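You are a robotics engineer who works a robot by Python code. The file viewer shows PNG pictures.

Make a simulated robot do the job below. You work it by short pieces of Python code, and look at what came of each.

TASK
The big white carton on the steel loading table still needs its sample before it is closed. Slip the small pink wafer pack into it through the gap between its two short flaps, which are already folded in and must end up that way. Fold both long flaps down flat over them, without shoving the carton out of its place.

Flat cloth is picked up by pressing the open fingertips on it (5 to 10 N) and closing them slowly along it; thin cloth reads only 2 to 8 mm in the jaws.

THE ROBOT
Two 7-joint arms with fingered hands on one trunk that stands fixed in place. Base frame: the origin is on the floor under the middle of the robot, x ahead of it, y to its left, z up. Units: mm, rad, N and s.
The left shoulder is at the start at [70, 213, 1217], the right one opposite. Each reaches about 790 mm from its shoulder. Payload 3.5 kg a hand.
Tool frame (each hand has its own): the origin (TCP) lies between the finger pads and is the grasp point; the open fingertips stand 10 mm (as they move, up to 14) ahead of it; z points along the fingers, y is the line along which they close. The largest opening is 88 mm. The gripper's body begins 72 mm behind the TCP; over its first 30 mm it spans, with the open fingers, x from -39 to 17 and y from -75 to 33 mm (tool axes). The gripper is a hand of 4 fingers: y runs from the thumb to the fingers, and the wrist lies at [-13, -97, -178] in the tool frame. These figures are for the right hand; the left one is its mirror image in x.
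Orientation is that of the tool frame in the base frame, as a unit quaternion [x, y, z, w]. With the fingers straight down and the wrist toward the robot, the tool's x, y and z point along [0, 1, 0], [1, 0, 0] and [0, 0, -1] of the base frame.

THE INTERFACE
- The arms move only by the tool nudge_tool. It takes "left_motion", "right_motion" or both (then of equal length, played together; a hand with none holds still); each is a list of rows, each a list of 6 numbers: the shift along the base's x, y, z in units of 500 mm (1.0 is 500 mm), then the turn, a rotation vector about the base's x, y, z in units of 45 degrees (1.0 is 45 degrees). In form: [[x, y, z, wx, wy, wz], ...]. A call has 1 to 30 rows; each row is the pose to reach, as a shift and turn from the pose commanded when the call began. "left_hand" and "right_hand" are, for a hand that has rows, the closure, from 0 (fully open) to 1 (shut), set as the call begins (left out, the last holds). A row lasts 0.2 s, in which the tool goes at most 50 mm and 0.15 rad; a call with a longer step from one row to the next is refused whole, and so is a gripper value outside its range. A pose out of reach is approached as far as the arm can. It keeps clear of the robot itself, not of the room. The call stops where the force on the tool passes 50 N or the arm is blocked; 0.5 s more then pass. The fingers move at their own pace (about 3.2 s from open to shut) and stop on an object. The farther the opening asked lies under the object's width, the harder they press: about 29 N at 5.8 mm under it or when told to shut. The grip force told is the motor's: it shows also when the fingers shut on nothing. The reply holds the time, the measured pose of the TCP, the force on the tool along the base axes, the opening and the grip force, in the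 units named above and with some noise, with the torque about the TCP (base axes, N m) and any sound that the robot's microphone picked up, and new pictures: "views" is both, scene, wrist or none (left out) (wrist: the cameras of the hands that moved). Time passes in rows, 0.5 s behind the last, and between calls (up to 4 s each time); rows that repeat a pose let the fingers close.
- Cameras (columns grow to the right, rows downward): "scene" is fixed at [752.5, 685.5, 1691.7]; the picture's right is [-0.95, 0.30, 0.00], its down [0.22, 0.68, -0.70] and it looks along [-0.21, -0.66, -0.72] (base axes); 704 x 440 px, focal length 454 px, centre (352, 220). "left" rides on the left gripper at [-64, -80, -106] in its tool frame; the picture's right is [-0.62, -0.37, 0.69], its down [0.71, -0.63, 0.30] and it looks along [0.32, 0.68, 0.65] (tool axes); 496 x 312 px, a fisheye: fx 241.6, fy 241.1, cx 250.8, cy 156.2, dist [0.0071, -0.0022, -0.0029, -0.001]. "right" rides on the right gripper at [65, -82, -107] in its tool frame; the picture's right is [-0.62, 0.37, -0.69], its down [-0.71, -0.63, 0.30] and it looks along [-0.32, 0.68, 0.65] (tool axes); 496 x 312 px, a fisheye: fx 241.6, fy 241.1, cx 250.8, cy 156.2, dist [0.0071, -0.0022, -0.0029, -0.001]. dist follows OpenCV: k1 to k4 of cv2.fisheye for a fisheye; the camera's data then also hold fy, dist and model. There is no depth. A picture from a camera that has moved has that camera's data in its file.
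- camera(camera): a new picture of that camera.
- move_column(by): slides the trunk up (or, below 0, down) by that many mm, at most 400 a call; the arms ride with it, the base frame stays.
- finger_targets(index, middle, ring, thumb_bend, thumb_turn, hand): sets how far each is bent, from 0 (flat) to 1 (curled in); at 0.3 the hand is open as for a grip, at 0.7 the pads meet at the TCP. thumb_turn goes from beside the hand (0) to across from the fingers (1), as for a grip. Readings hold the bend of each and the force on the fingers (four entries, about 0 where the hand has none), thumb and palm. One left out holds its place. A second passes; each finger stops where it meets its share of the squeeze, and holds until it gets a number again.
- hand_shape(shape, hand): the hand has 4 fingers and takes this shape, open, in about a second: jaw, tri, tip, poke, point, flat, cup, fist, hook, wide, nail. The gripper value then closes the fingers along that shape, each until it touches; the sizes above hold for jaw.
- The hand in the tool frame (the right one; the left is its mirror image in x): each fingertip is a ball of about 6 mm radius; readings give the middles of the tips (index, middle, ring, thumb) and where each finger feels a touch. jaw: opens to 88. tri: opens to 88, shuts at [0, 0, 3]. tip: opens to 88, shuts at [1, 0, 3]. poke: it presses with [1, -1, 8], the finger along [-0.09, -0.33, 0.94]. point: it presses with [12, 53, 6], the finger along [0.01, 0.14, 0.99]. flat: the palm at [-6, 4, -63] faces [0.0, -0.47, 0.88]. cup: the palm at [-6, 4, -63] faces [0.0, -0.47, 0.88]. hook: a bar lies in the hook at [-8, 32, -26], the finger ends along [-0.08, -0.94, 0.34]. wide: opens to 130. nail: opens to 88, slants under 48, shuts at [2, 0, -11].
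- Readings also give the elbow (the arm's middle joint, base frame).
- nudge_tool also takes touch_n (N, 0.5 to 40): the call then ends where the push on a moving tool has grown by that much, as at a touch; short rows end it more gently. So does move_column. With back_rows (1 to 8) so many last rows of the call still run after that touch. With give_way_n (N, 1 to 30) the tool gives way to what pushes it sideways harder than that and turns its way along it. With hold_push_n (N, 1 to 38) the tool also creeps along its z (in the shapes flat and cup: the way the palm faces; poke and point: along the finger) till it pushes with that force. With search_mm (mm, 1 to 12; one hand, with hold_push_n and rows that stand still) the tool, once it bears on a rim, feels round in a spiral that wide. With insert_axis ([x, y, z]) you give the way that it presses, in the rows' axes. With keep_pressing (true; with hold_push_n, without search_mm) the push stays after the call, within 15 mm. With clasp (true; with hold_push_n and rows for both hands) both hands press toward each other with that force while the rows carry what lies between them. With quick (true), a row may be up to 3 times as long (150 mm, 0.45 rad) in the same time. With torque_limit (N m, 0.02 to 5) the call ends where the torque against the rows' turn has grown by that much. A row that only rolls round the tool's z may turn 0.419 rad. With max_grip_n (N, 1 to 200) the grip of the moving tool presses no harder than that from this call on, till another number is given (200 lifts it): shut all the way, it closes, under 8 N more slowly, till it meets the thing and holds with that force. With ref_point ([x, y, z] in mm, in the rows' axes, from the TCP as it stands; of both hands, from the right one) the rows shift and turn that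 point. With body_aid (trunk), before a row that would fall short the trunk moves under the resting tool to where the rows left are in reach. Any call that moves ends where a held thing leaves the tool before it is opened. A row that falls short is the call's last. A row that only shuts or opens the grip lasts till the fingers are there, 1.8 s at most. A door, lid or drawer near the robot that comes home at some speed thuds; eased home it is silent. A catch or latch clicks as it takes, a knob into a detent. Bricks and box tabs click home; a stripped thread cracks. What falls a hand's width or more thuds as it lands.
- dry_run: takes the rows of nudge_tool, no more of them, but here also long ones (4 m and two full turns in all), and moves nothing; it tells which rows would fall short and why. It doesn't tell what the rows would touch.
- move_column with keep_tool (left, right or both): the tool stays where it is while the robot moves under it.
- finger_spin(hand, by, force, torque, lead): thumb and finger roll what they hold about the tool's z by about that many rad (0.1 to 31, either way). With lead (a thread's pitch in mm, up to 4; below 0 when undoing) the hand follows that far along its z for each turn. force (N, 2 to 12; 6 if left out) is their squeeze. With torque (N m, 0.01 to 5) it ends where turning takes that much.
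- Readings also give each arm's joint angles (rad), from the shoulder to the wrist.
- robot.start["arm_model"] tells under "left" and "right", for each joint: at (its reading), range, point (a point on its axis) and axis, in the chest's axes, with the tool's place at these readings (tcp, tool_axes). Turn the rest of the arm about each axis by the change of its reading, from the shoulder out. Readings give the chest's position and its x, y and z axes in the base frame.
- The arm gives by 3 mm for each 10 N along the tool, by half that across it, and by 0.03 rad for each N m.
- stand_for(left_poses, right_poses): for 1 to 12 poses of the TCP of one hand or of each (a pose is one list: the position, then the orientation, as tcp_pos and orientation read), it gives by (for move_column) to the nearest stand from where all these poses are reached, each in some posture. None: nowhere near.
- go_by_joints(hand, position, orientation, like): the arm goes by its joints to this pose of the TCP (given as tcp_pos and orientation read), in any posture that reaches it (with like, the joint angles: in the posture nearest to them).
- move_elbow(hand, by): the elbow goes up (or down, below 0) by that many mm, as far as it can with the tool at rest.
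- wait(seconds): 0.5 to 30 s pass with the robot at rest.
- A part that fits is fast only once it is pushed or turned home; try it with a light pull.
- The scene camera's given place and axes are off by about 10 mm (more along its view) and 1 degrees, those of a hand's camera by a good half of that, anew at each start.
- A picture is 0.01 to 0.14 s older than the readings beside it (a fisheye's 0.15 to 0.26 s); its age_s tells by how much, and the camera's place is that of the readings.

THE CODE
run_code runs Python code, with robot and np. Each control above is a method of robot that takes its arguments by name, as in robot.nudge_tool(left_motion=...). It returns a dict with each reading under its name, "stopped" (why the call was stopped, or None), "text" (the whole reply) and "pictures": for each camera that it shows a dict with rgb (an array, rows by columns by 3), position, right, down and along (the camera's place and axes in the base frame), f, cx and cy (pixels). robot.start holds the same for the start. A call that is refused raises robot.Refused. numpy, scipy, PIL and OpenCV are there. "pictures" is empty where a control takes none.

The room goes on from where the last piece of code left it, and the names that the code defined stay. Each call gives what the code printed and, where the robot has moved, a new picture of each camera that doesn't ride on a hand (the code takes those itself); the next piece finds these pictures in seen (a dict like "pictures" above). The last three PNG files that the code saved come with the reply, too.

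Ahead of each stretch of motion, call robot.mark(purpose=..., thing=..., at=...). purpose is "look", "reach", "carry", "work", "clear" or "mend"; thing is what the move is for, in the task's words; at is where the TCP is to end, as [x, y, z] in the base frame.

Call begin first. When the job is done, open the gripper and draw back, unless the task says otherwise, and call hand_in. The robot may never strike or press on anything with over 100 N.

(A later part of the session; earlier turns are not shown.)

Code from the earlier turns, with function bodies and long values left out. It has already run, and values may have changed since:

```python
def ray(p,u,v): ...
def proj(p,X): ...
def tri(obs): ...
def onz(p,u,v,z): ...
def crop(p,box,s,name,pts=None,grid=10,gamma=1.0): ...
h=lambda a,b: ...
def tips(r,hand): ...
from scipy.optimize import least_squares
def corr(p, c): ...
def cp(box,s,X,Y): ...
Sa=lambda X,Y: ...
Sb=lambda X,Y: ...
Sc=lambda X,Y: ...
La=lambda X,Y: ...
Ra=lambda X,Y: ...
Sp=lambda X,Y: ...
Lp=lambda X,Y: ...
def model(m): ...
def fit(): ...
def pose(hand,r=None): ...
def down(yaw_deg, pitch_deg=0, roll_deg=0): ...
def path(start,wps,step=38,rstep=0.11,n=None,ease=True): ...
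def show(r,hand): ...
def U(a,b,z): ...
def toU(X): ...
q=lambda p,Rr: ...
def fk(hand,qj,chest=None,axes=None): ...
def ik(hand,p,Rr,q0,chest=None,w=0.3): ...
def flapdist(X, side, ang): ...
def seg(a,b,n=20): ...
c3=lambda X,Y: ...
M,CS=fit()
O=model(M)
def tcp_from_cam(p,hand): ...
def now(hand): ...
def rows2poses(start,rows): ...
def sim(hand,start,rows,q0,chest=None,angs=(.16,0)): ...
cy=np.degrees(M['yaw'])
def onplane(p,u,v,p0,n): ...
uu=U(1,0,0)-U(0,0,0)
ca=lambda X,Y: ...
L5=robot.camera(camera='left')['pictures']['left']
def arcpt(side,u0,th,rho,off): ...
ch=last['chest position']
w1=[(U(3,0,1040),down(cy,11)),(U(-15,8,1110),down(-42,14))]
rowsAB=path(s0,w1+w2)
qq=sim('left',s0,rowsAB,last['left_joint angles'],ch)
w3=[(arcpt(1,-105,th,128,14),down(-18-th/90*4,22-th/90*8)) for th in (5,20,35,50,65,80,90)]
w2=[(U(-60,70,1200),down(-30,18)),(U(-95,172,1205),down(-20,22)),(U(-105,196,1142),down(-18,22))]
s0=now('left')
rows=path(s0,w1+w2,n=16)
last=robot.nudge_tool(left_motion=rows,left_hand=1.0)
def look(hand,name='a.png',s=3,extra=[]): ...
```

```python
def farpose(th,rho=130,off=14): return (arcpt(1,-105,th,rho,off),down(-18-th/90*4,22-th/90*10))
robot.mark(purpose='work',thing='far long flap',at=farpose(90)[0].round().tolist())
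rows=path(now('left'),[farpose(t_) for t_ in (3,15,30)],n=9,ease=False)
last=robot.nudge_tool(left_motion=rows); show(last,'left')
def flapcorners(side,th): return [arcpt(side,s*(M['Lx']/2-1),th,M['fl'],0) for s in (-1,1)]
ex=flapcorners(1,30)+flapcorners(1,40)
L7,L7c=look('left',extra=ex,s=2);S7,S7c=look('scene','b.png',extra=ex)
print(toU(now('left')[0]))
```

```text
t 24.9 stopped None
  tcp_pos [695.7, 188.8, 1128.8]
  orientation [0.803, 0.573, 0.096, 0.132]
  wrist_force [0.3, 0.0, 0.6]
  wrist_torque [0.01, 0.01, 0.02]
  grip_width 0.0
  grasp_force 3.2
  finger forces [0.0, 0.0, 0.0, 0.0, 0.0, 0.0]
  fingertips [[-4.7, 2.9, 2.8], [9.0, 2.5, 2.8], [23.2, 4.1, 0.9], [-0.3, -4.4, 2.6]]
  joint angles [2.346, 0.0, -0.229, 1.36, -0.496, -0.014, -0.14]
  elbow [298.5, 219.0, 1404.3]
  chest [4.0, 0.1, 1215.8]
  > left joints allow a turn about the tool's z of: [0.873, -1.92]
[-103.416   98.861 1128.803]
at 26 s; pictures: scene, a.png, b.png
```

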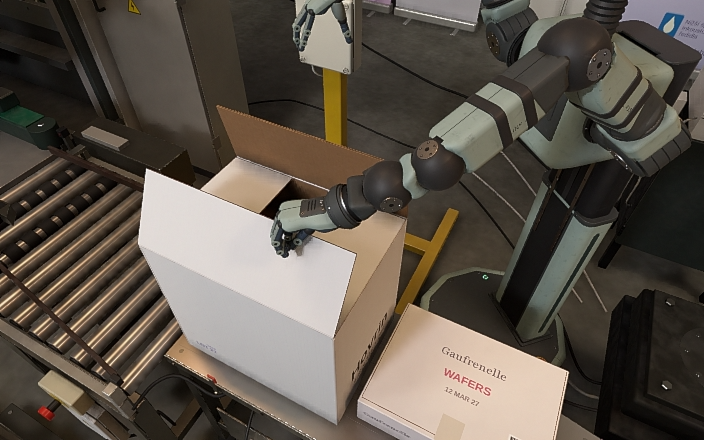

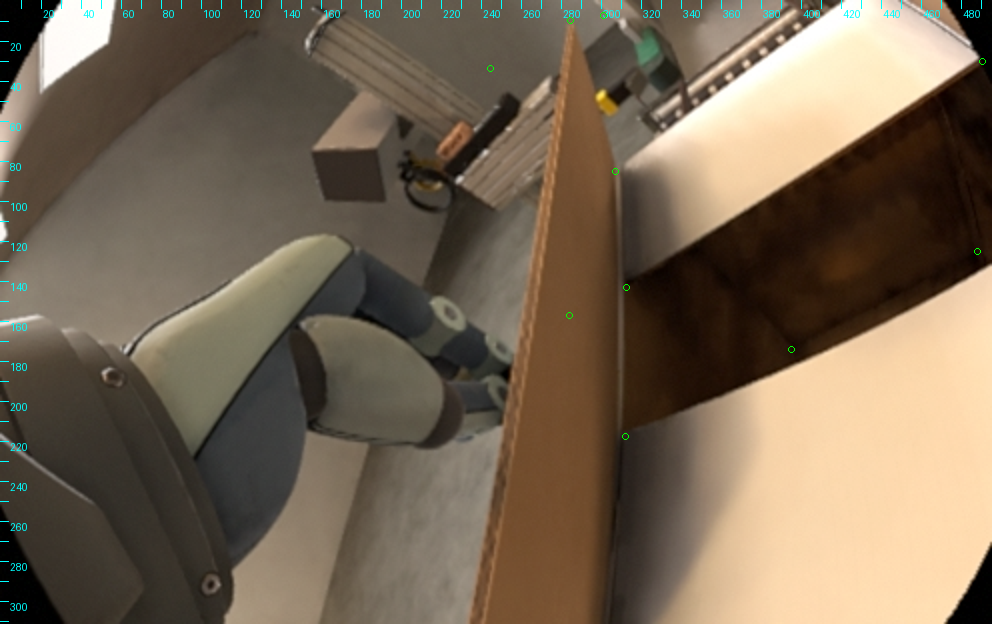

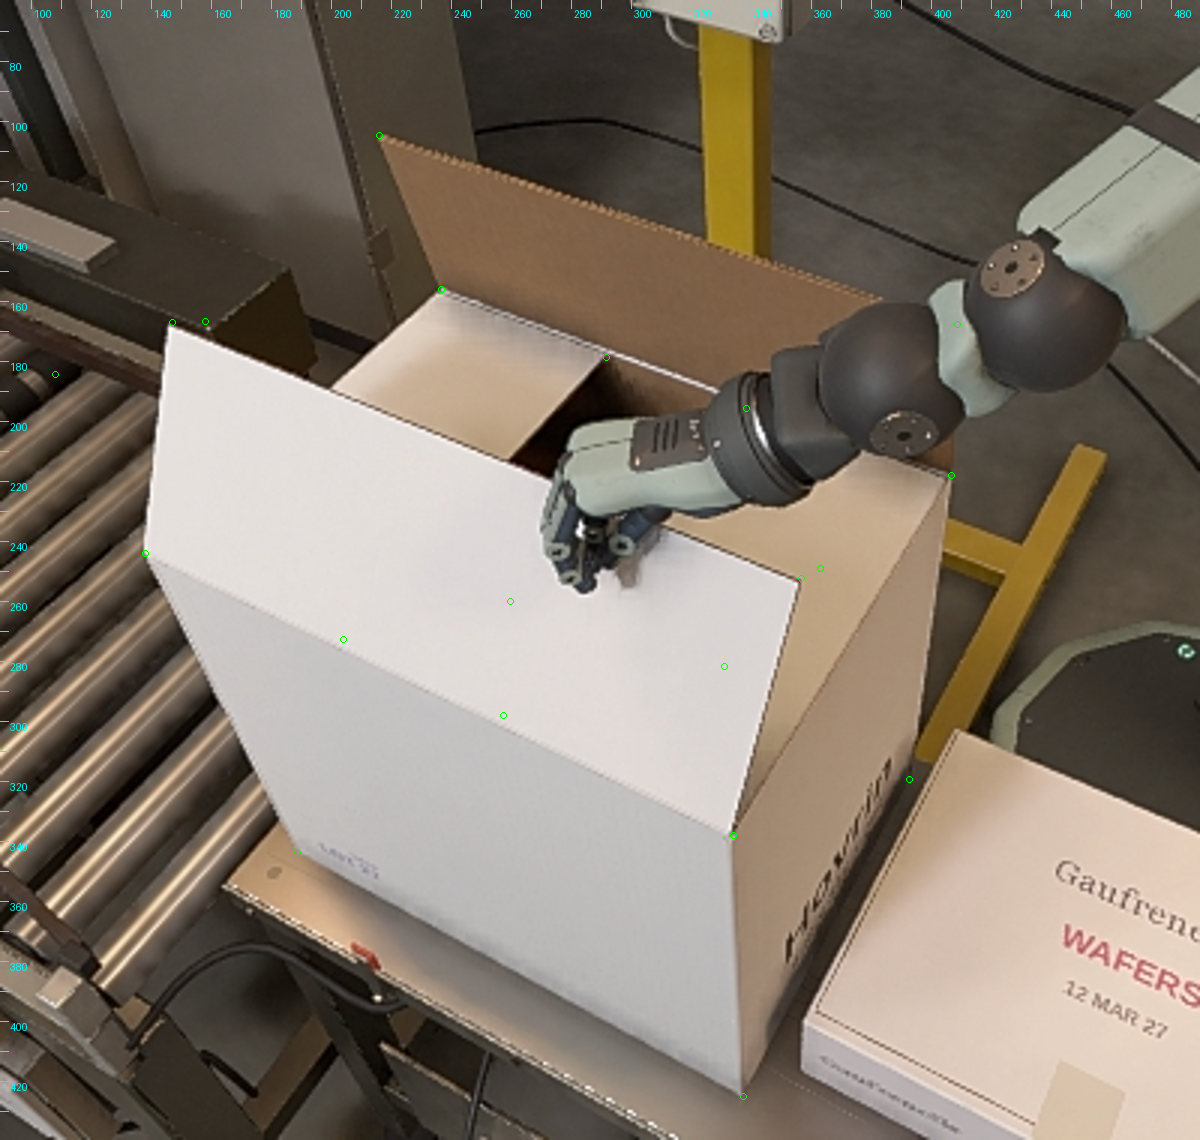

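```python
rows=path(now('left'),[farpose(t_) for t_ in (42,55,67,78,88)],n=10)
last=robot.nudge_tool(left_motion=rows); show(last,'left')
ex=flapcorners(1,80)+flapcorners(1,90)
L8,L8c=look('left',extra=ex+list(seg(*flapcorners(1,90),12)),s=3);S8,S8c=look('scene','b.png',extra=ex)
print(toU(now('left')[0]))
```

```text
t 28.9 stopped None
  tcp_pos [638.8, 130.7, 1028.2]
  orientation [0.825, 0.555, 0.058, 0.089]
  wrist_force [0.0, -0.1, 0.0]
  wrist_torque [-0.01, -0.03, -0.03]
  grip_width 0.0
  grasp_force 2.9
  finger forces [0.0, 0.0, 0.0, 0.0, 0.0, 0.0]
  fingertips [[-5.8, 1.0, 3.3], [9.0, 2.5, 2.8], [23.3, 2.7, 0.5], [1.1, -5.5, 2.2]]
  joint angles [2.283, -0.126, -0.164, 1.592, -0.443, 0.162, -0.176]
  elbow [313.7, 180.3, 1383.7]
  chest [3.8, -0.3, 1215.8]
  > left joints allow a turn about the tool's z of: [1.047, -0.698]
[-103.926   20.984 1028.188]
at 31 s; pictures: scene, a.png, b.png
```

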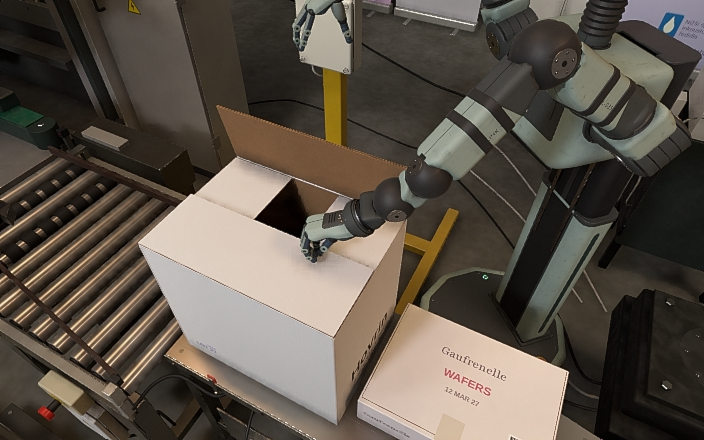

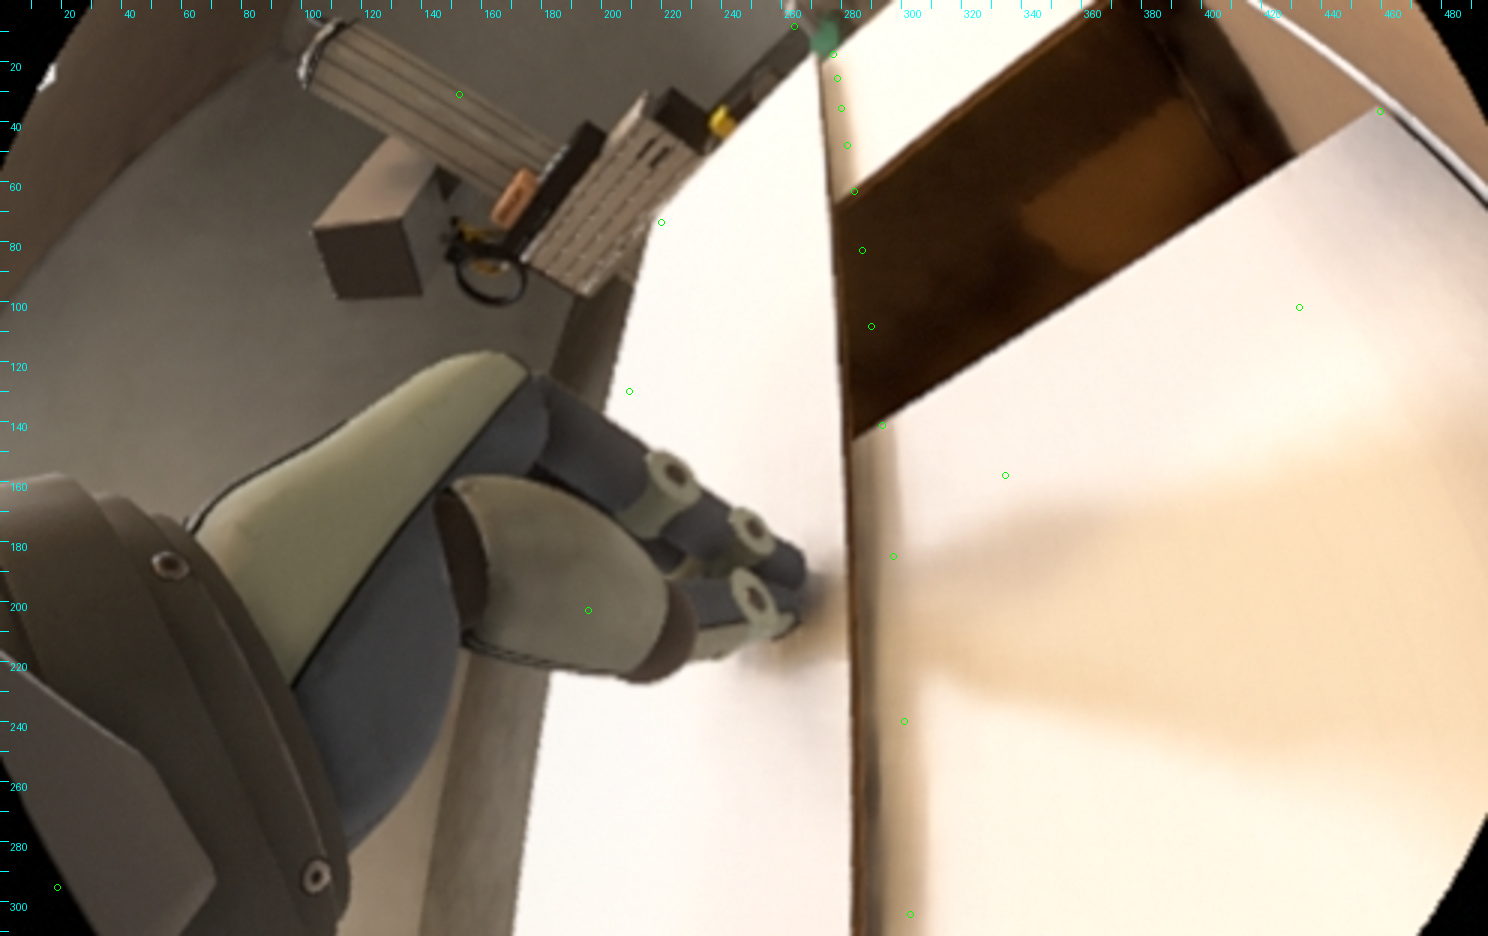

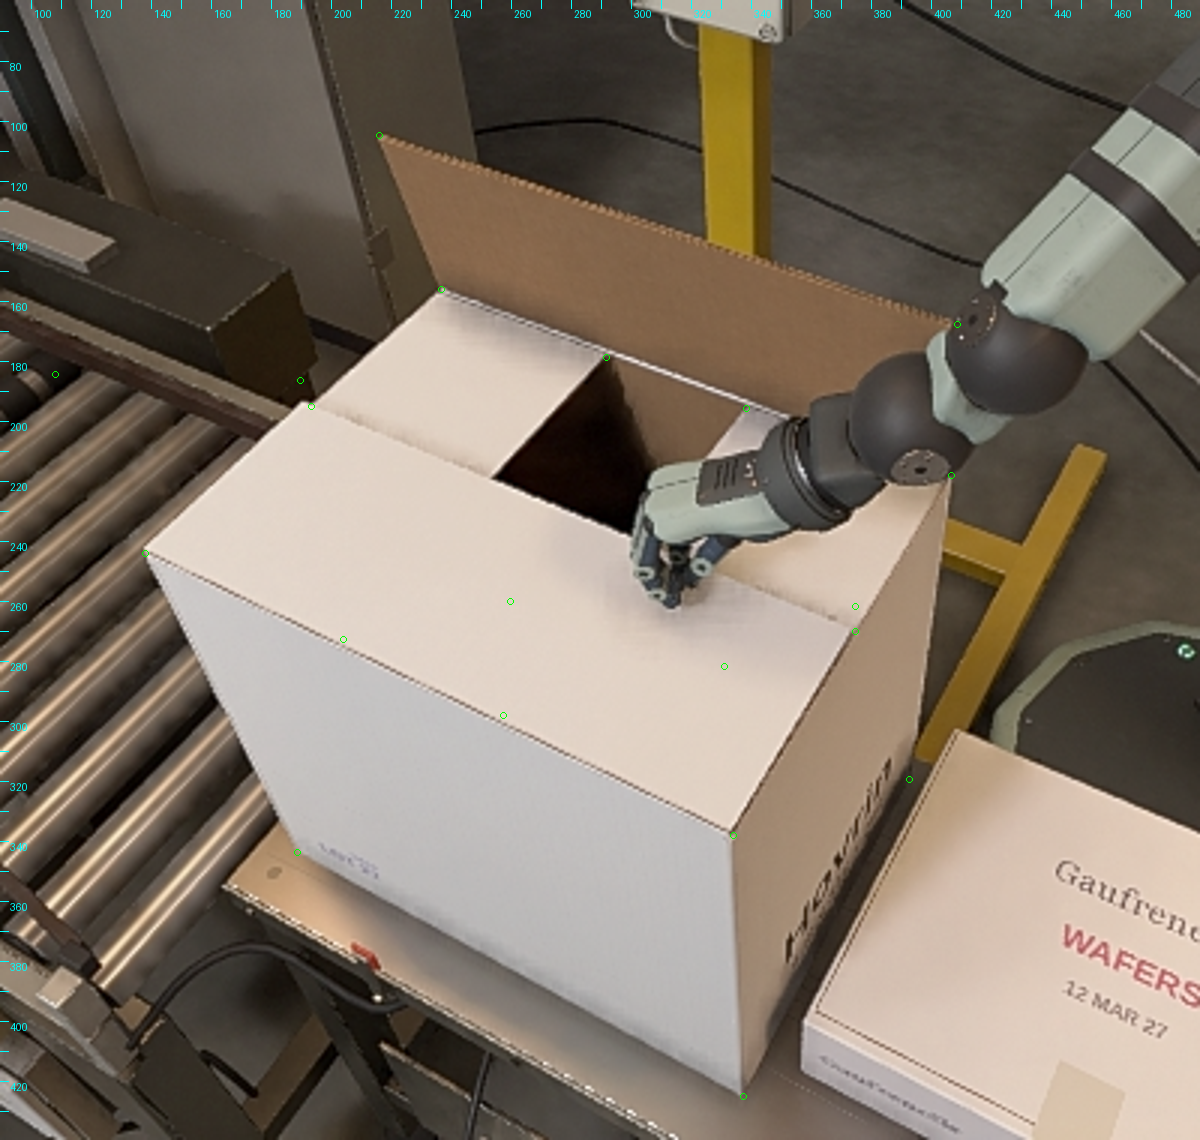

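```python
cs3=lambda X,Y:cp((90,60),3,X,Y)
def edgefit(obs):
    def res(x):
        r=[]
        for p,uv in obs:
            o,d=ray(p,*uv);n=np.cross(d,uu);n/=np.linalg.norm(n);r.append((U(0,x[0],x[1])-o)@n)
        return r
    s=least_squares(res,[0,1010]);return s.x,s.fun
print(edgefit([(L8c,c3(850,800)),(L8c,c3(846,560)),(L8c,c3(833,250)),(S8c,cs3(500,479)),(S8c,cs3(620,529))]))
print('right corner',*[toU(x) if i==0 else x for i,x in enumerate(tri([(L8c,*c3(816,54)),(S8c,*cs3(303,402))]))])
R8,R8c=look('right','a.png',extra=list(seg(*flapcorners(1,90),12)))
crop(S8,(290,220,400,350),8,'b.png')
crop(S8,(130,165,240,260),8,'c.png')
```

```text
(array([   1.175, 1019.125]), array([ 0.556,  0.29 , -0.848, -0.158,  0.167]))
right corner [ 215.021    2.939 1015.452] [1.1, 1.1]
at 33 s; pictures: a.png, b.png, c.png
```

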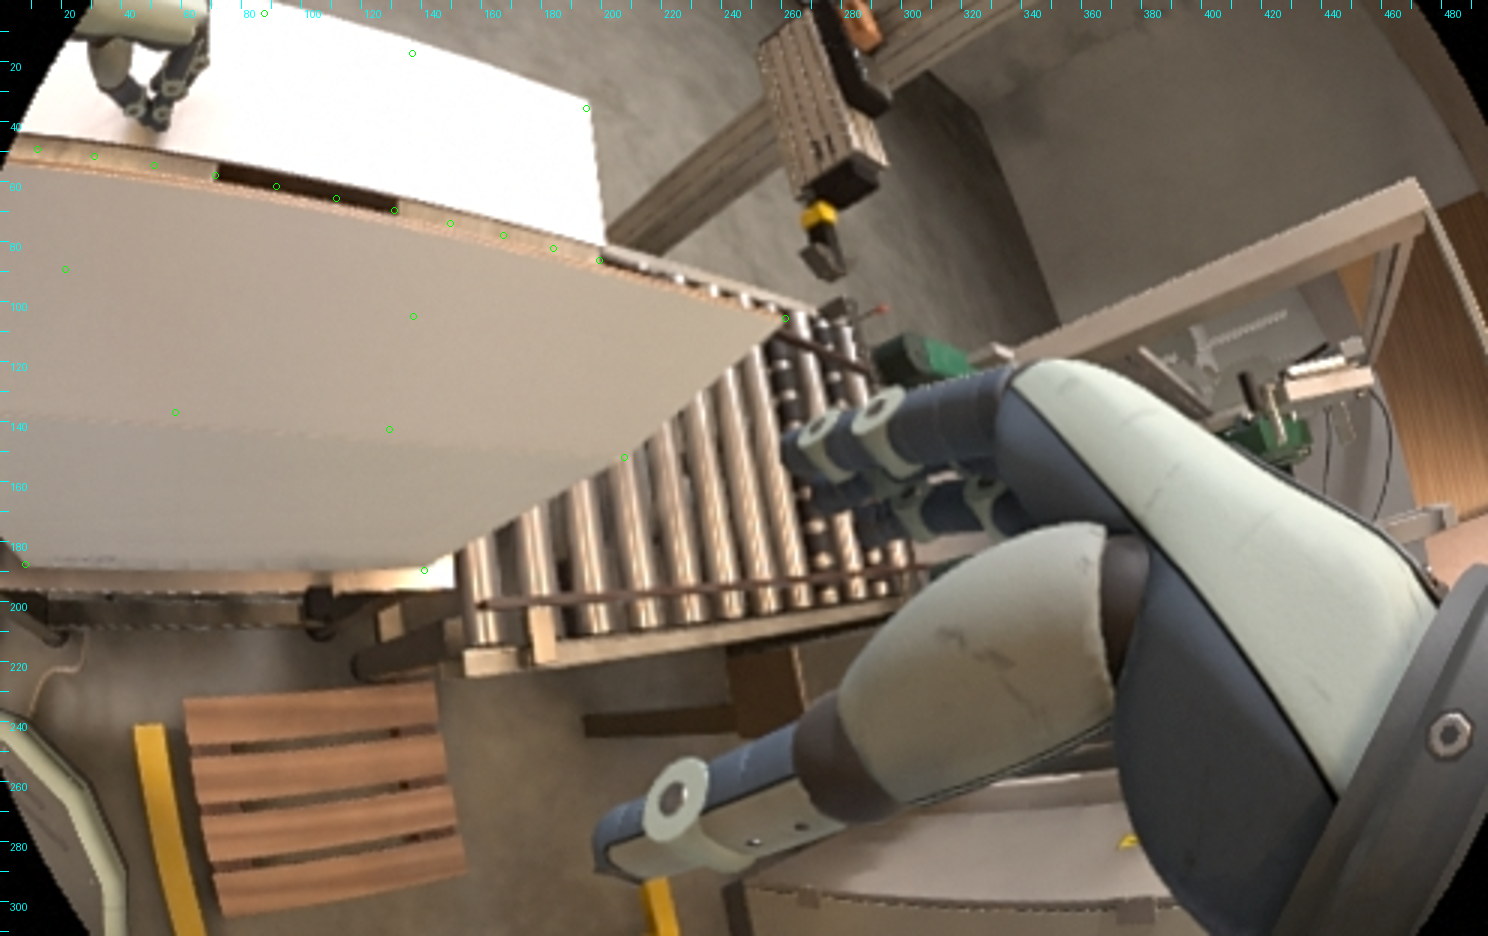

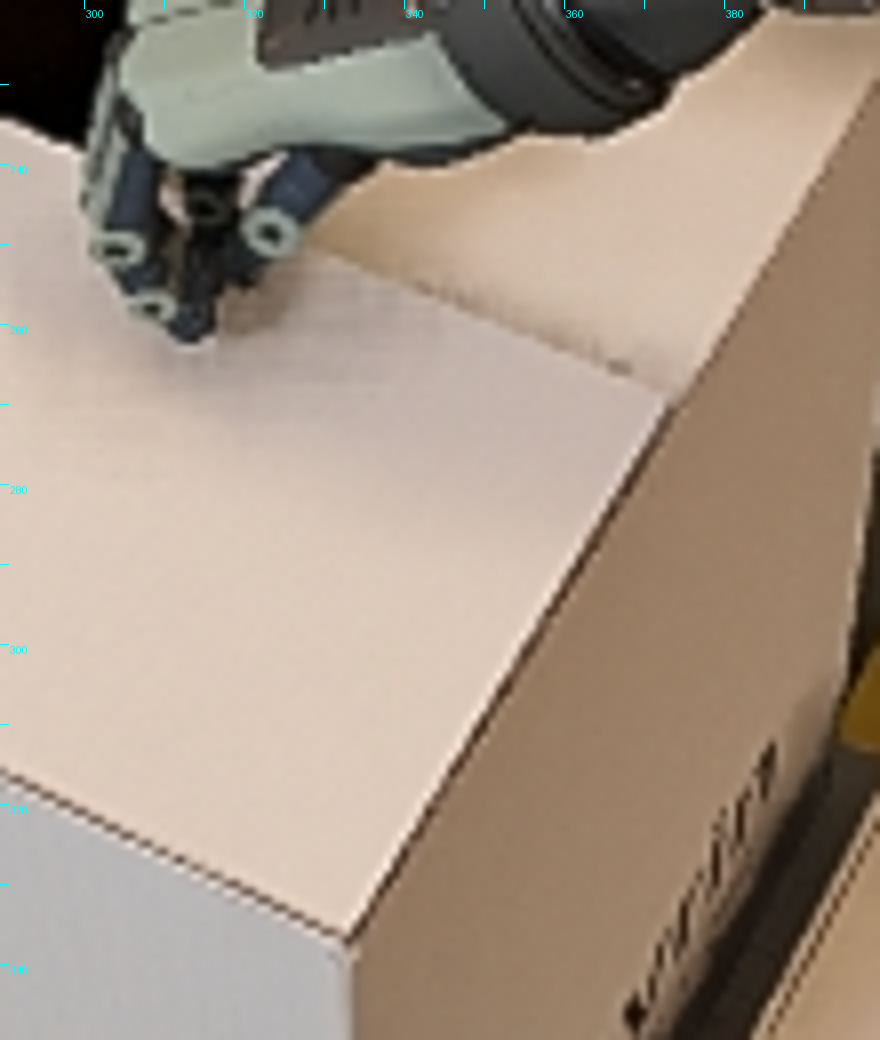

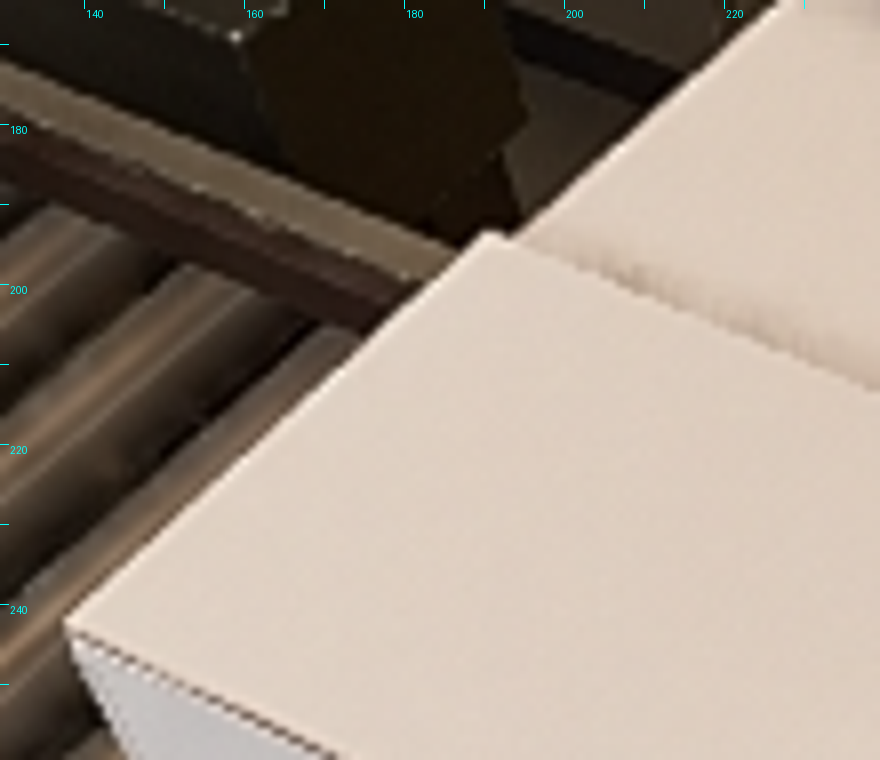

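```python
t,Q=now('left')
robot.mark(purpose='work',thing='far long flap',at=(t+[0,0,-8]).round().tolist())
last=robot.nudge_tool(left_motion=[[0,0,-d/500,0,0,0] for d in (3,6,8)],touch_n=2.0); show(last,'left')
L9,L9c=look('left',extra=list(seg(*flapcorners(1,90),12)),s=3)
print(toU(now('left')[0]))
```

```text
t 36.2 stopped stopped in row 3 (left hand): the force on the tool changed by as much as was asked; the commanded pose now lies on the row's line, as far along as the tool got
  tcp_pos [641.1, 134.2, 1023.9]
  orientation [0.824, 0.556, 0.059, 0.089]
  wrist_force [-0.2, -0.3, 0.1]
  wrist_torque [0.04, -0.02, 0.02]
  grip_width 0.0
  grasp_force 8.9
  finger forces [0.0, 0.1, 0.0, 0.0, 0.0, 0.1]
  fingertips [[-5.5, 1.2, 2.7], [10.0, 1.4, 3.0], [23.3, 2.7, 0.5], [1.5, -0.8, 1.0]]
  joint angles [2.271, -0.122, -0.166, 1.587, -0.443, 0.166, -0.18]
  elbow [314.2, 182.6, 1381.0]
  chest [5.2, -0.2, 1216.7]
  > left joints allow a turn about the tool's z of: [1.047, -0.873]
  > stopped in row 3 (left hand): the force on the tool changed by as much as was asked; the commanded pose now lies on the row's line, as far along as the tool got
[-103.17    22.026 1024.475]
at 36 s; pictures: scene, a.png
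```

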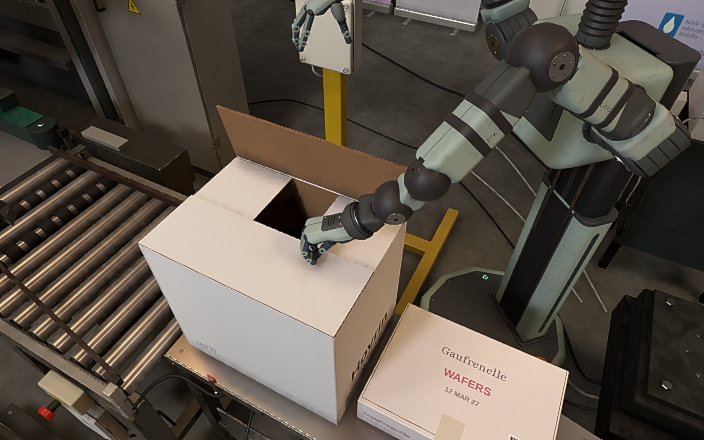

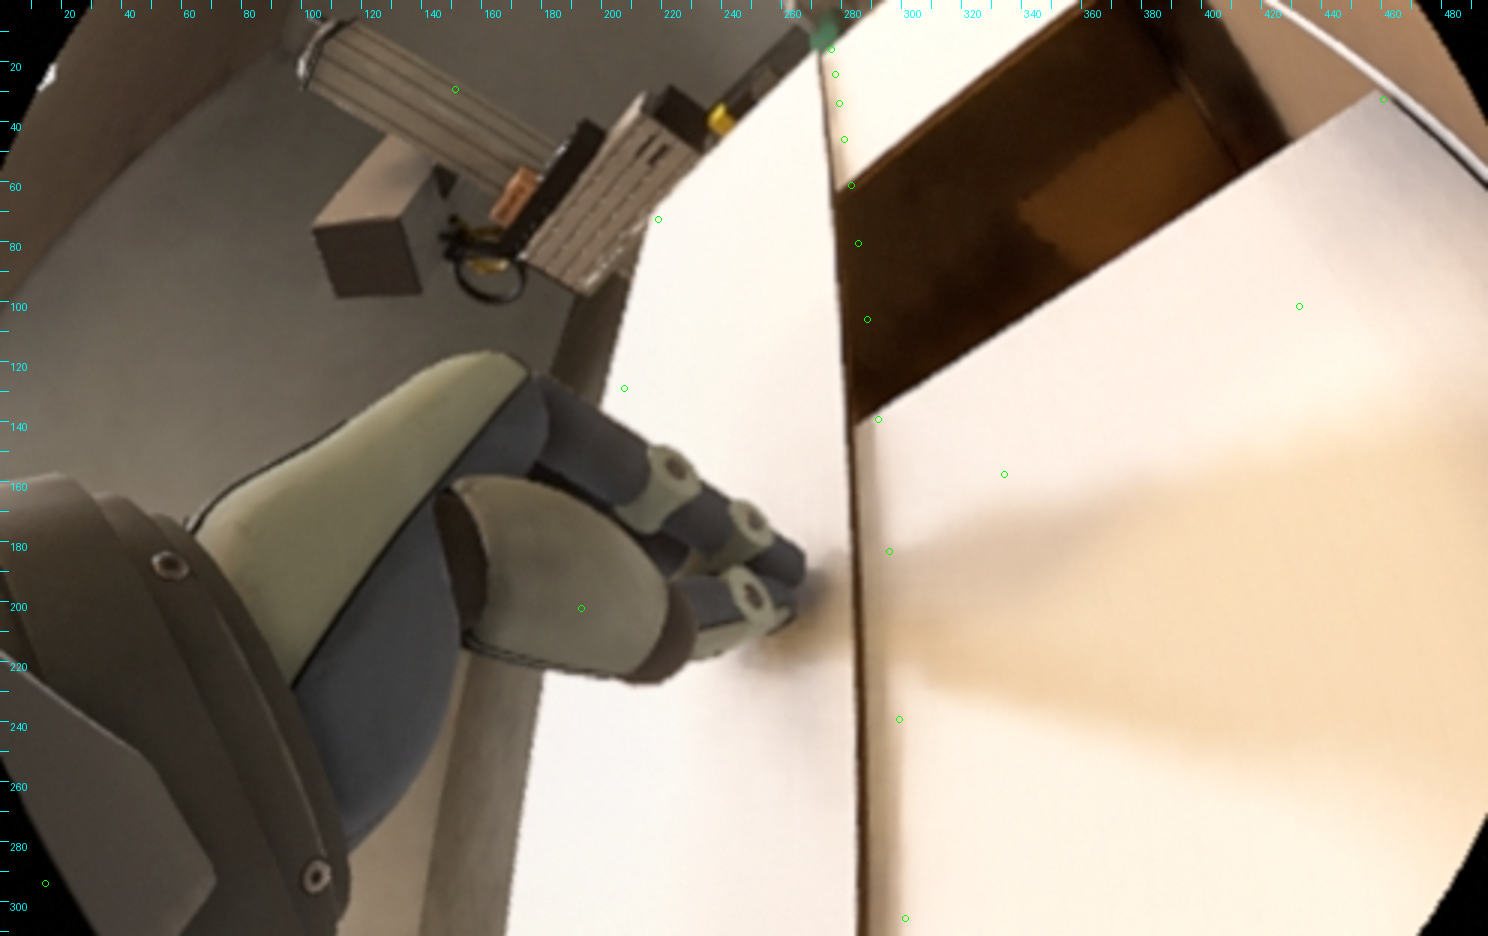

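```python
def nearpose(th,rho=130,off=14): return (arcpt(-1,-10,th,rho,off),down(28+th/90*4,28-th/90*14))
sl,sr=now('left'),now('right');ch=last['chest position']
wl=[(U(-110,24,1065),down(-21,12)),(U(-220,35,1135),down(-14,8)),(U(-330,45,1170),down(-8,4))]
wr=[nearpose(9,132,42)]
rl=path(sl,wl,n=13);rr=path(sr,wr,n=13)
print(robot.dry_run(left_motion=rl,right_motion=rr)['text'])
sim('left',sl,rl,last['left_joint angles'],ch,angs=(.16,np.pi/2))
qq=sim('right',sr,rr,last['right_joint angles'],ch,angs=(.16,np.pi/2))
wn=[nearpose(t_) for t_ in (20,35,50,65,78,88)]
sim('right',wr[-1],path(wr[-1],wn),qq,ch,angs=(np.pi/2,np.pi/2))
print(robot.dry_run(right_motion=path(sr,wr+wn,n=25))['text'])
```

```text
every row is in reach
left fingertips at the last pose, as now bent (base frame): [[497.0, 303.0, 1167.0], [499.0, 319.0, 1167.0], [502.0, 332.0, 1169.0], [495.0, 311.0, 1169.0]]
right fingertips at the last pose, as now bent (base frame): [[603.0, -47.0, 1166.0], [611.0, -59.0, 1166.0], [617.0, -72.0, 1168.0], [528.0, -94.0, 1122.0]]
0 [-104.   22. 1034.] err 0.0 q [ 2.28 -0.13 -0.18  1.57 -0.45  0.15 -0.16] elb [ 313.  178. 1386.] near 109 far 108
1 [-107.   23. 1054.] err 0.0 q [ 2.32 -0.17 -0.23  1.59 -0.5   0.12 -0.11] elb [ 304.  169. 1396.] near 118 far 128
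2 [-115.   25. 1074.] err 0.0 q [ 2.37 -0.19 -0.27  1.61 -0.53  0.1  -0.08] elb [ 294.  163. 1407.] near 128 far 148
3 [-131.   27. 1091.] err 0.0 q [ 2.43 -0.2  -0.3   1.65 -0.56  0.08 -0.07] elb [ 283.  163. 1419.] near 133 far 165
4 [-153.   29. 1105.] err 0.0 q [ 2.49 -0.19 -0.34  1.71 -0.58  0.05 -0.08] elb [ 270.  166. 1433.] near 138 far 180
5 [-179.   31. 1118.] err 0.0 q [ 2.55 -0.18 -0.37  1.78 -0.6   0.02 -0.1 ] elb [ 257.  172. 1445.] near 143 far 194
6 [-206.   34. 1129.] err 0.0 q [ 2.61 -0.16 -0.41  1.83 -0.62 -0.01 -0.13] elb [ 244.  178. 1456.] near 151 far 207
7 [-229.   36. 1139.] err 0.0 q [ 2.66 -0.14 -0.44  1.87 -0.63 -0.05 -0.15] elb [ 231.  184. 1465.] near 163 far 222
8 [-253.   38. 1148.] err 0.0 q [ 2.71 -0.12 -0.48  1.91 -0.64 -0.09 -0.18] elb [ 220.  190. 1473.] near 176 far 237
9 [-277.   40. 1156.] err 0.0 q [ 2.75 -0.1  -0.52  1.94 -0.64 -0.13 -0.21] elb [ 207.  197. 1480.] near 192 far 253
10 [-302.   43. 1164.] err 0.0 q [ 2.8  -0.08 -0.56  1.97 -0.64 -0.17 -0.24] elb [ 195.  205. 1487.] near 209 far 270
11 [-321.   44. 1168.] err 0.0 q [ 2.83 -0.05 -0.59  1.99 -0.63 -0.21 -0.27] elb [ 185.  213. 1491.] near 223 far 282
12 [-330.   45. 1170.] err 0.0 q [ 2.85 -0.04 -0.6   2.   -0.62 -0.22 -0.29] elb [ 181.  217. 1493.] near 229 far 288
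0 [  42. -276. 1263.] err 0.0 q [ 2.78  0.42  0.72  1.65  0.92 -0.46 -0.41] elb [ 192. -315. 1468.] near 258 far 454
1 [  38. -269. 1255.] err 0.0 q [ 2.76  0.44  0.74  1.7   0.89 -0.39 -0.4 ] elb [ 194. -322. 1464.] near 248 far 444
2 [  33. -260. 1244.] err 0.0 q [ 2.74  0.48  0.76  1.75  0.85 -0.31 -0.39] elb [ 198. -330. 1459.] near 235 far 432
3 [  29. -250. 1233.] err 0.0 q [ 2.71  0.5   0.78  1.8   0.81 -0.23 -0.4 ] elb [ 202. -338. 1452.] near 223 far 419
4 [  24. -240. 1222.] err 0.0 q [ 2.68  0.53  0.8   1.85  0.77 -0.15 -0.41] elb [ 208. -344. 1446.] near 210 far 406
5 [  19. -231. 1211.] err 0.0 q [ 2.65  0.55  0.81  1.89  0.73 -0.07 -0.43] elb [ 214. -350. 1438.] near 197 far 392
6 [  14. -221. 1200.] err 0.0 q [ 2.61  0.57  0.82  1.92  0.69  0.01 -0.46] elb [ 221. -354. 1430.] near 184 far 379
7 [  10. -212. 1189.] err 0.0 q [ 2.56  0.59  0.83  1.95  0.64  0.09 -0.5 ] elb [ 229. -359. 1422.] near 172 far 366
8 [   5. -202. 1178.] err 0.0 q [ 2.52  0.6   0.84  1.97  0.58  0.17 -0.55] elb [ 237. -363. 1413.] near 159 far 352
9 [   0. -192. 1168.] err 0.0 q [ 2.46  0.62  0.85  1.99  0.52  0.24 -0.61] elb [ 246. -366. 1402.] near 146 far 339
10 [  -5. -183. 1157.] err 0.0 q [ 2.4   0.63  0.86  2.    0.46  0.3  -0.69] elb [ 255. -370. 1389.] near 134 far 325
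11 [  -8. -176. 1149.] err 0.0 q [ 2.35  0.64  0.87  2.    0.4   0.34 -0.75] elb [ 262. -372. 1380.] near 125 far 315
12 [ -10. -172. 1145.] err 0.0 q [ 2.33  0.65  0.87  2.    0.37  0.36 -0.78] elb [ 265. -373. 1375.] near 121 far 310
0 [ -10. -160. 1143.] err 0.0 q [ 2.3   0.61  0.9   1.96  0.38  0.35 -0.78] elb [ 274. -365. 1373.] near 216 far 300
1 [ -10. -136. 1139.] err 0.0 q [ 2.23  0.55  0.95  1.86  0.4   0.33 -0.79] elb [ 291. -347. 1366.] near 205 far 279
2 [ -10. -104. 1129.] err 0.0 q [ 2.12  0.47  1.05  1.71  0.46  0.28 -0.83] elb [ 313. -325. 1348.] near 192 far 251
3 [ -10.  -74. 1113.] err 0.0 q [ 2.03  0.38  1.1   1.55  0.49  0.22 -0.87] elb [ 332. -298. 1332.] near 178 far 221
4 [ -10.  -50. 1090.] err 0.0 q [ 1.97  0.28  1.1   1.39  0.49  0.16 -0.9 ] elb [ 345. -271. 1317.] near 158 far 188
5 [ -10.  -32. 1062.] err 0.0 q [ 1.91  0.2   1.06  1.26  0.46  0.1  -0.92] elb [ 355. -246. 1300.] near 131 far 155
6 [ -10.  -24. 1038.] err 0.0 q [ 1.86  0.14  1.03  1.17  0.44  0.06 -0.92] elb [ 360. -231. 1288.] near 109 far 131
7 [ -10.  -22. 1026.] err 0.0 q [ 1.84  0.12  1.02  1.14  0.43  0.04 -0.93] elb [ 361. -225. 1281.] near 98 far 120
every row is in reach
right fingertips at the last pose, as now bent (base frame): [[710.0, 63.0, 1038.0], [719.0, 52.0, 1037.0], [726.0, 40.0, 1040.0], [631.0, 8.0, 1014.0]]
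at 36 s; pictures: scene
```

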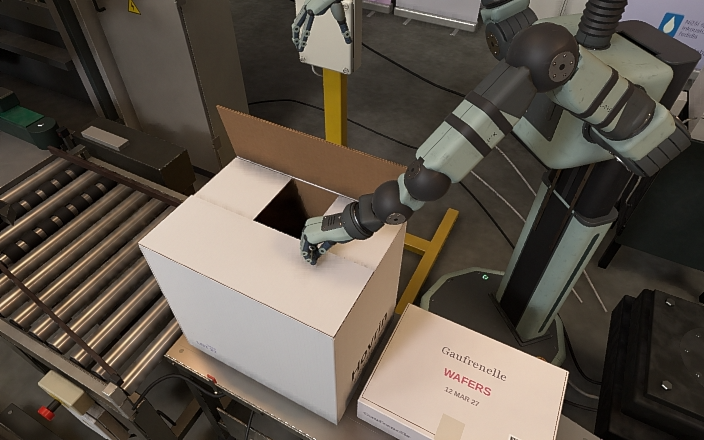

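```python
robot.mark(purpose='reach',thing='near long flap',at=wr[-1][0].round().tolist())
last=robot.nudge_tool(left_motion=rl,right_motion=rr,left_hand=0.0,right_hand=1.0,max_grip_n=9); show(last,'left');show(last,'right')
ex=list(seg(*flapcorners(1,90),12))
L10,L10c=look('left',extra=ex,s=3);S10,S10c=look('scene','b.png',extra=flapcorners(1,90));R10,R10c=look('right','c.png',s=2)
print(toU(now('right')[0]))
```

```text
t 40.1 stopped None
  tcp_pos [496.2, 310.2, 1169.5]
  orientation [0.757, 0.653, 0.026, 0.025]
  wrist_force [-0.1, -0.2, -0.4]
  wrist_torque [-0.04, -0.02, 0.01]
  grip_width 82.0
  grasp_force 0.0
  finger forces [0.0, 0.0, 0.0, 0.0, 0.1, 0.0]
  fingertips [[-4.8, 48.0, 1.8], [9.9, 50.5, 2.4], [24.3, 49.8, 0.5], [-0.6, -49.6, 1.1]]
  joint angles [2.894, 0.019, -0.532, 2.005, -0.522, -0.239, -0.333]
  elbow [166.4, 230.2, 1495.7]
  chest [2.6, -0.6, 1215.6]
  > left joints allow a turn about the tool's z of: [1.571, -0.873]
  > right joints allow a turn about the tool's z of: [2.443, -3.316]
t 40.1 stopped None
  tcp_pos [565.5, -72.4, 1145.4]
  orientation [0.498, 0.835, 0.199, 0.12]
  wrist_force [-0.2, 0.2, -0.4]
  wrist_torque [-0.01, 0.02, -0.01]
  grip_width 0.1
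  grasp_force 3.2
  finger forces [0.1, 0.1, 0.0, 0.0, 0.1, 0.1]
  fingertips [[6.0, 3.5, 4.5], [-9.6, 1.3, 2.8], [-22.4, 3.8, 0.6], [0.6, -5.0, 2.0]]
  joint angles [2.442, 0.585, 0.726, 2.035, 0.272, 0.36, -0.723]
  elbow [253.3, -361.0, 1395.6]
  chest [2.6, -0.6, 1215.6]
  > left joints allow a turn about the tool's z of: [1.571, -0.873]
  > right joints allow a turn about the tool's z of: [2.443, -3.316]
[ -12.618 -173.885 1146.369]
at 40 s; pictures: scene, a.png, b.png, c.png
```

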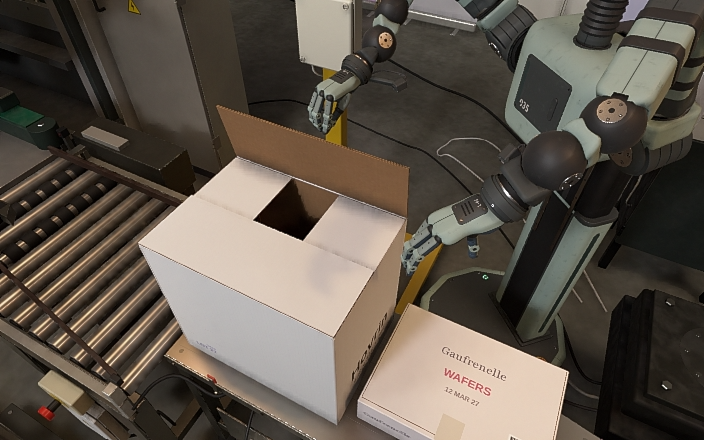

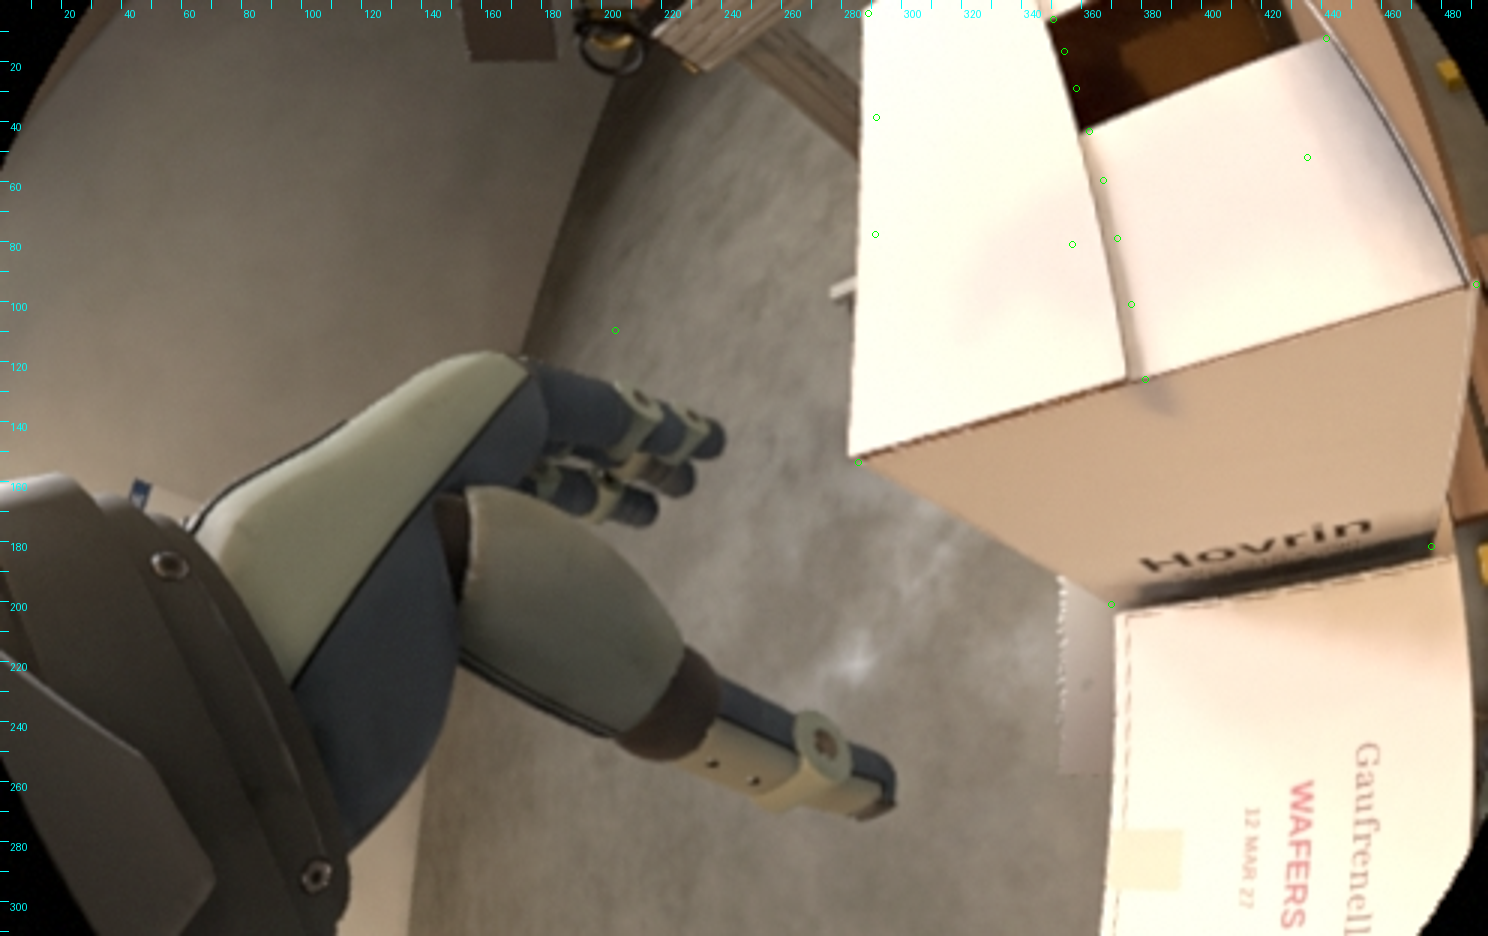

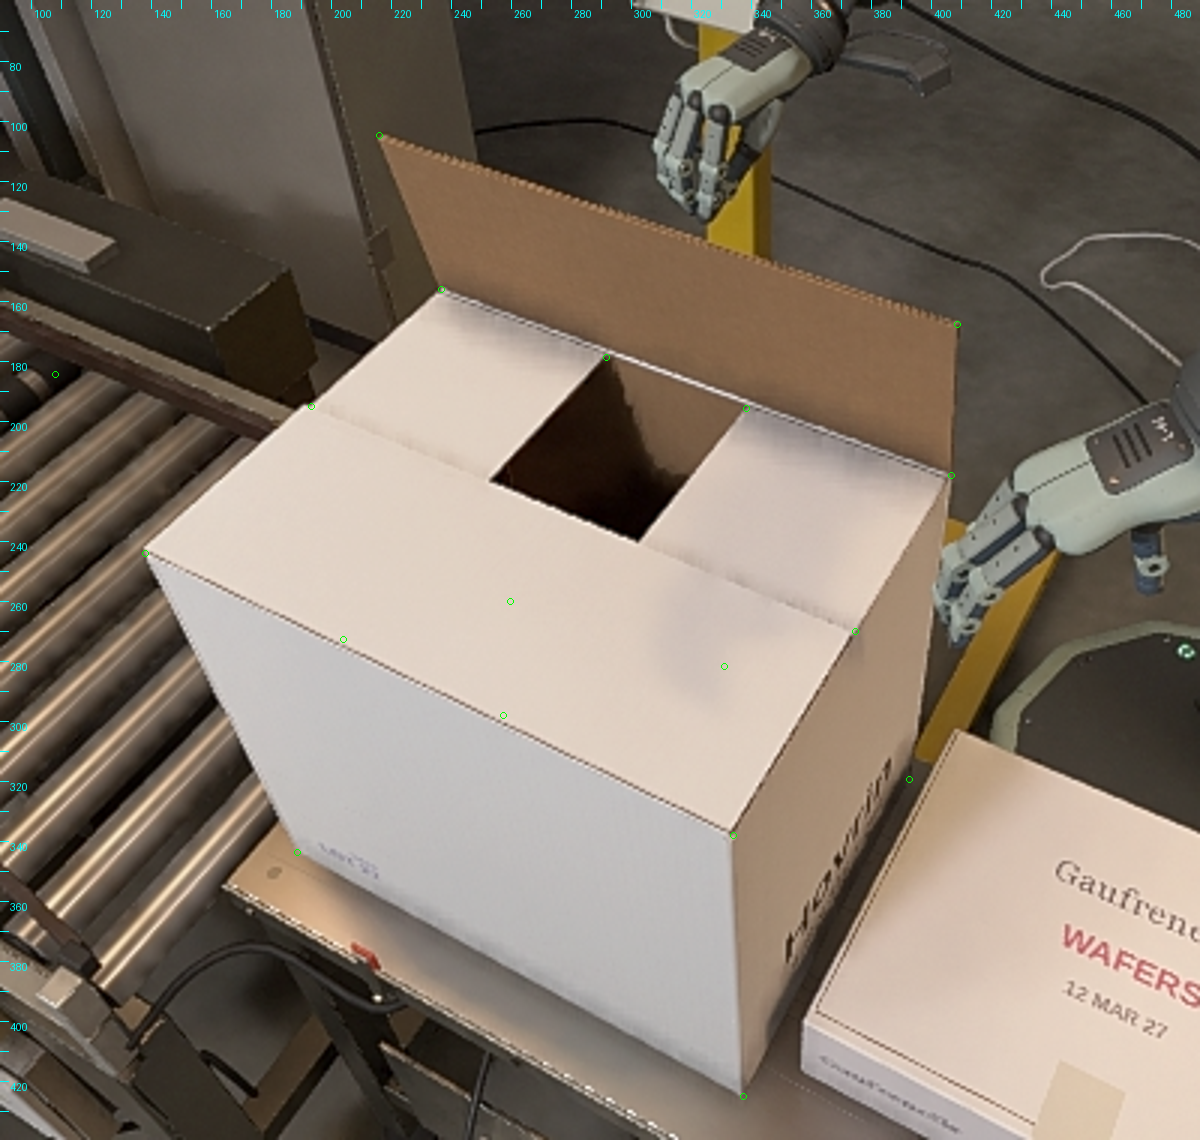

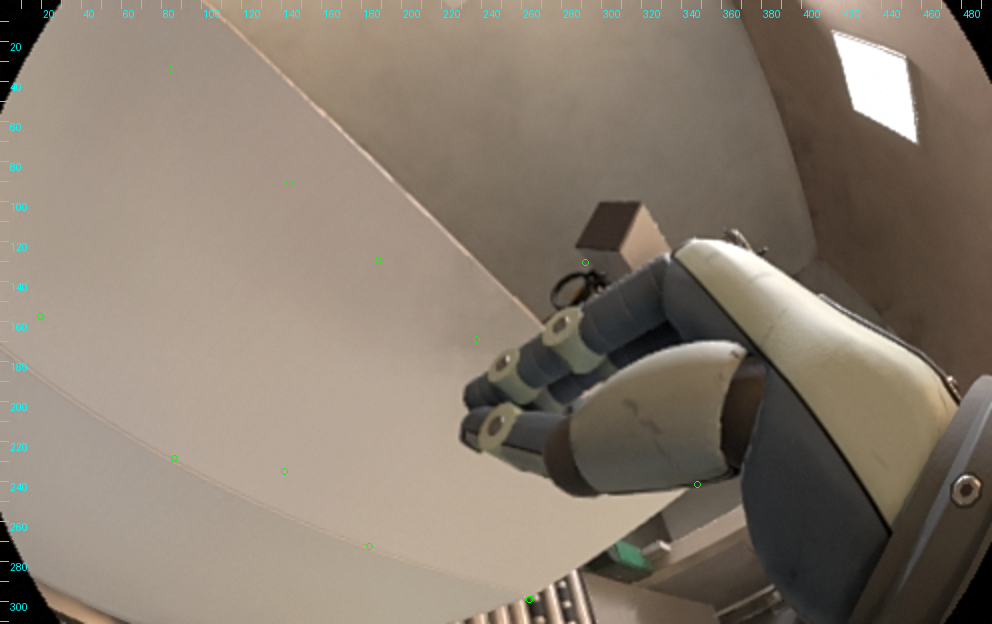

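```python
robot.mark(purpose='work',thing='near long flap',at=nearpose(89.5)[0].round().tolist())
wn=[nearpose(t_) for t_ in (15,30,45,60,74,86)]
rows=path(now('right'),wn,n=15)
last=robot.nudge_tool(right_motion=rows); show(last,'right')
t,Q=pose('right');print(toU(t))
if last['stopped'] is None and last['right_wrist_force'][2]<1.5:
    dz=t[2]-1020.5
    last=robot.nudge_tool(right_motion=[[0,0,-d/500,0,0,0] for d in np.linspace(0,dz,5)[1:]],touch_n=2.0); show(last,'right')
ex=list(seg(*flapcorners(1,90),12))
L11,L11c=look('left',s=3);S11,S11c=look('scene','b.png');R11,R11c=look('right','c.png',s=3)
print(toU(now('right')[0]))
```

```text
t 43.6 stopped None
  tcp_pos [675.0, 32.7, 1030.9]
  orientation [0.481, 0.867, 0.112, 0.061]
  wrist_force [-0.4, -0.1, 0.4]
  wrist_torque [-0.02, 0.0, -0.01]
  grip_width 0.1
  grasp_force 2.5
  finger forces [0.0, 0.0, 0.0, 0.0, 0.1, 0.0]
  fingertips [[6.0, 0.3, 3.4], [-9.6, 1.3, 2.8], [-22.4, 3.8, 0.6], [-0.9, -5.8, 2.5]]
  joint angles [1.97, 0.063, 0.764, 1.203, 0.258, -0.002, -0.712]
  elbow [349.9, -208.9, 1308.8]
  chest [4.0, 0.1, 1215.4]
  > right joints allow a turn about the tool's z of: [1.047, -0.873]
[  -9.445  -24.872 1030.9  ]
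t 45.0 stopped stopped in row 4 (right hand): the force on the tool changed by as much as was asked; the commanded pose now lies on the row's line, as far along as the tool got
  tcp_pos [675.0, 34.0, 1026.0]
  orientation [0.481, 0.867, 0.112, 0.061]
  wrist_force [0.4, 0.7, 0.5]
  wrist_torque [0.01, 0.0, -0.02]
  grip_width 0.1
  grasp_force 3.0
  finger forces [0.0, 0.0, 0.0, 0.0, 0.0, 0.1]
  fingertips [[6.5, 1.9, 2.4], [-9.6, 1.3, 2.8], [-22.4, 3.8, 0.6], [-0.6, -6.3, 2.4]]
  joint angles [1.962, 0.061, 0.759, 1.201, 0.251, 0.005, -0.712]
  elbow [352.6, -212.3, 1309.2]
  chest [4.2, 0.1, 1215.4]
  > right joints allow a turn about the tool's z of: [1.047, -0.873]
  > heard: thud
  > stopped in row 4 (right hand): the force on the tool changed by as much as was asked; the commanded pose now lies on the row's line, as far along as the tool got
[  -9.914  -23.477 1026.695]
at 47 s; pictures: scene, a.png, b.png, c.png
```

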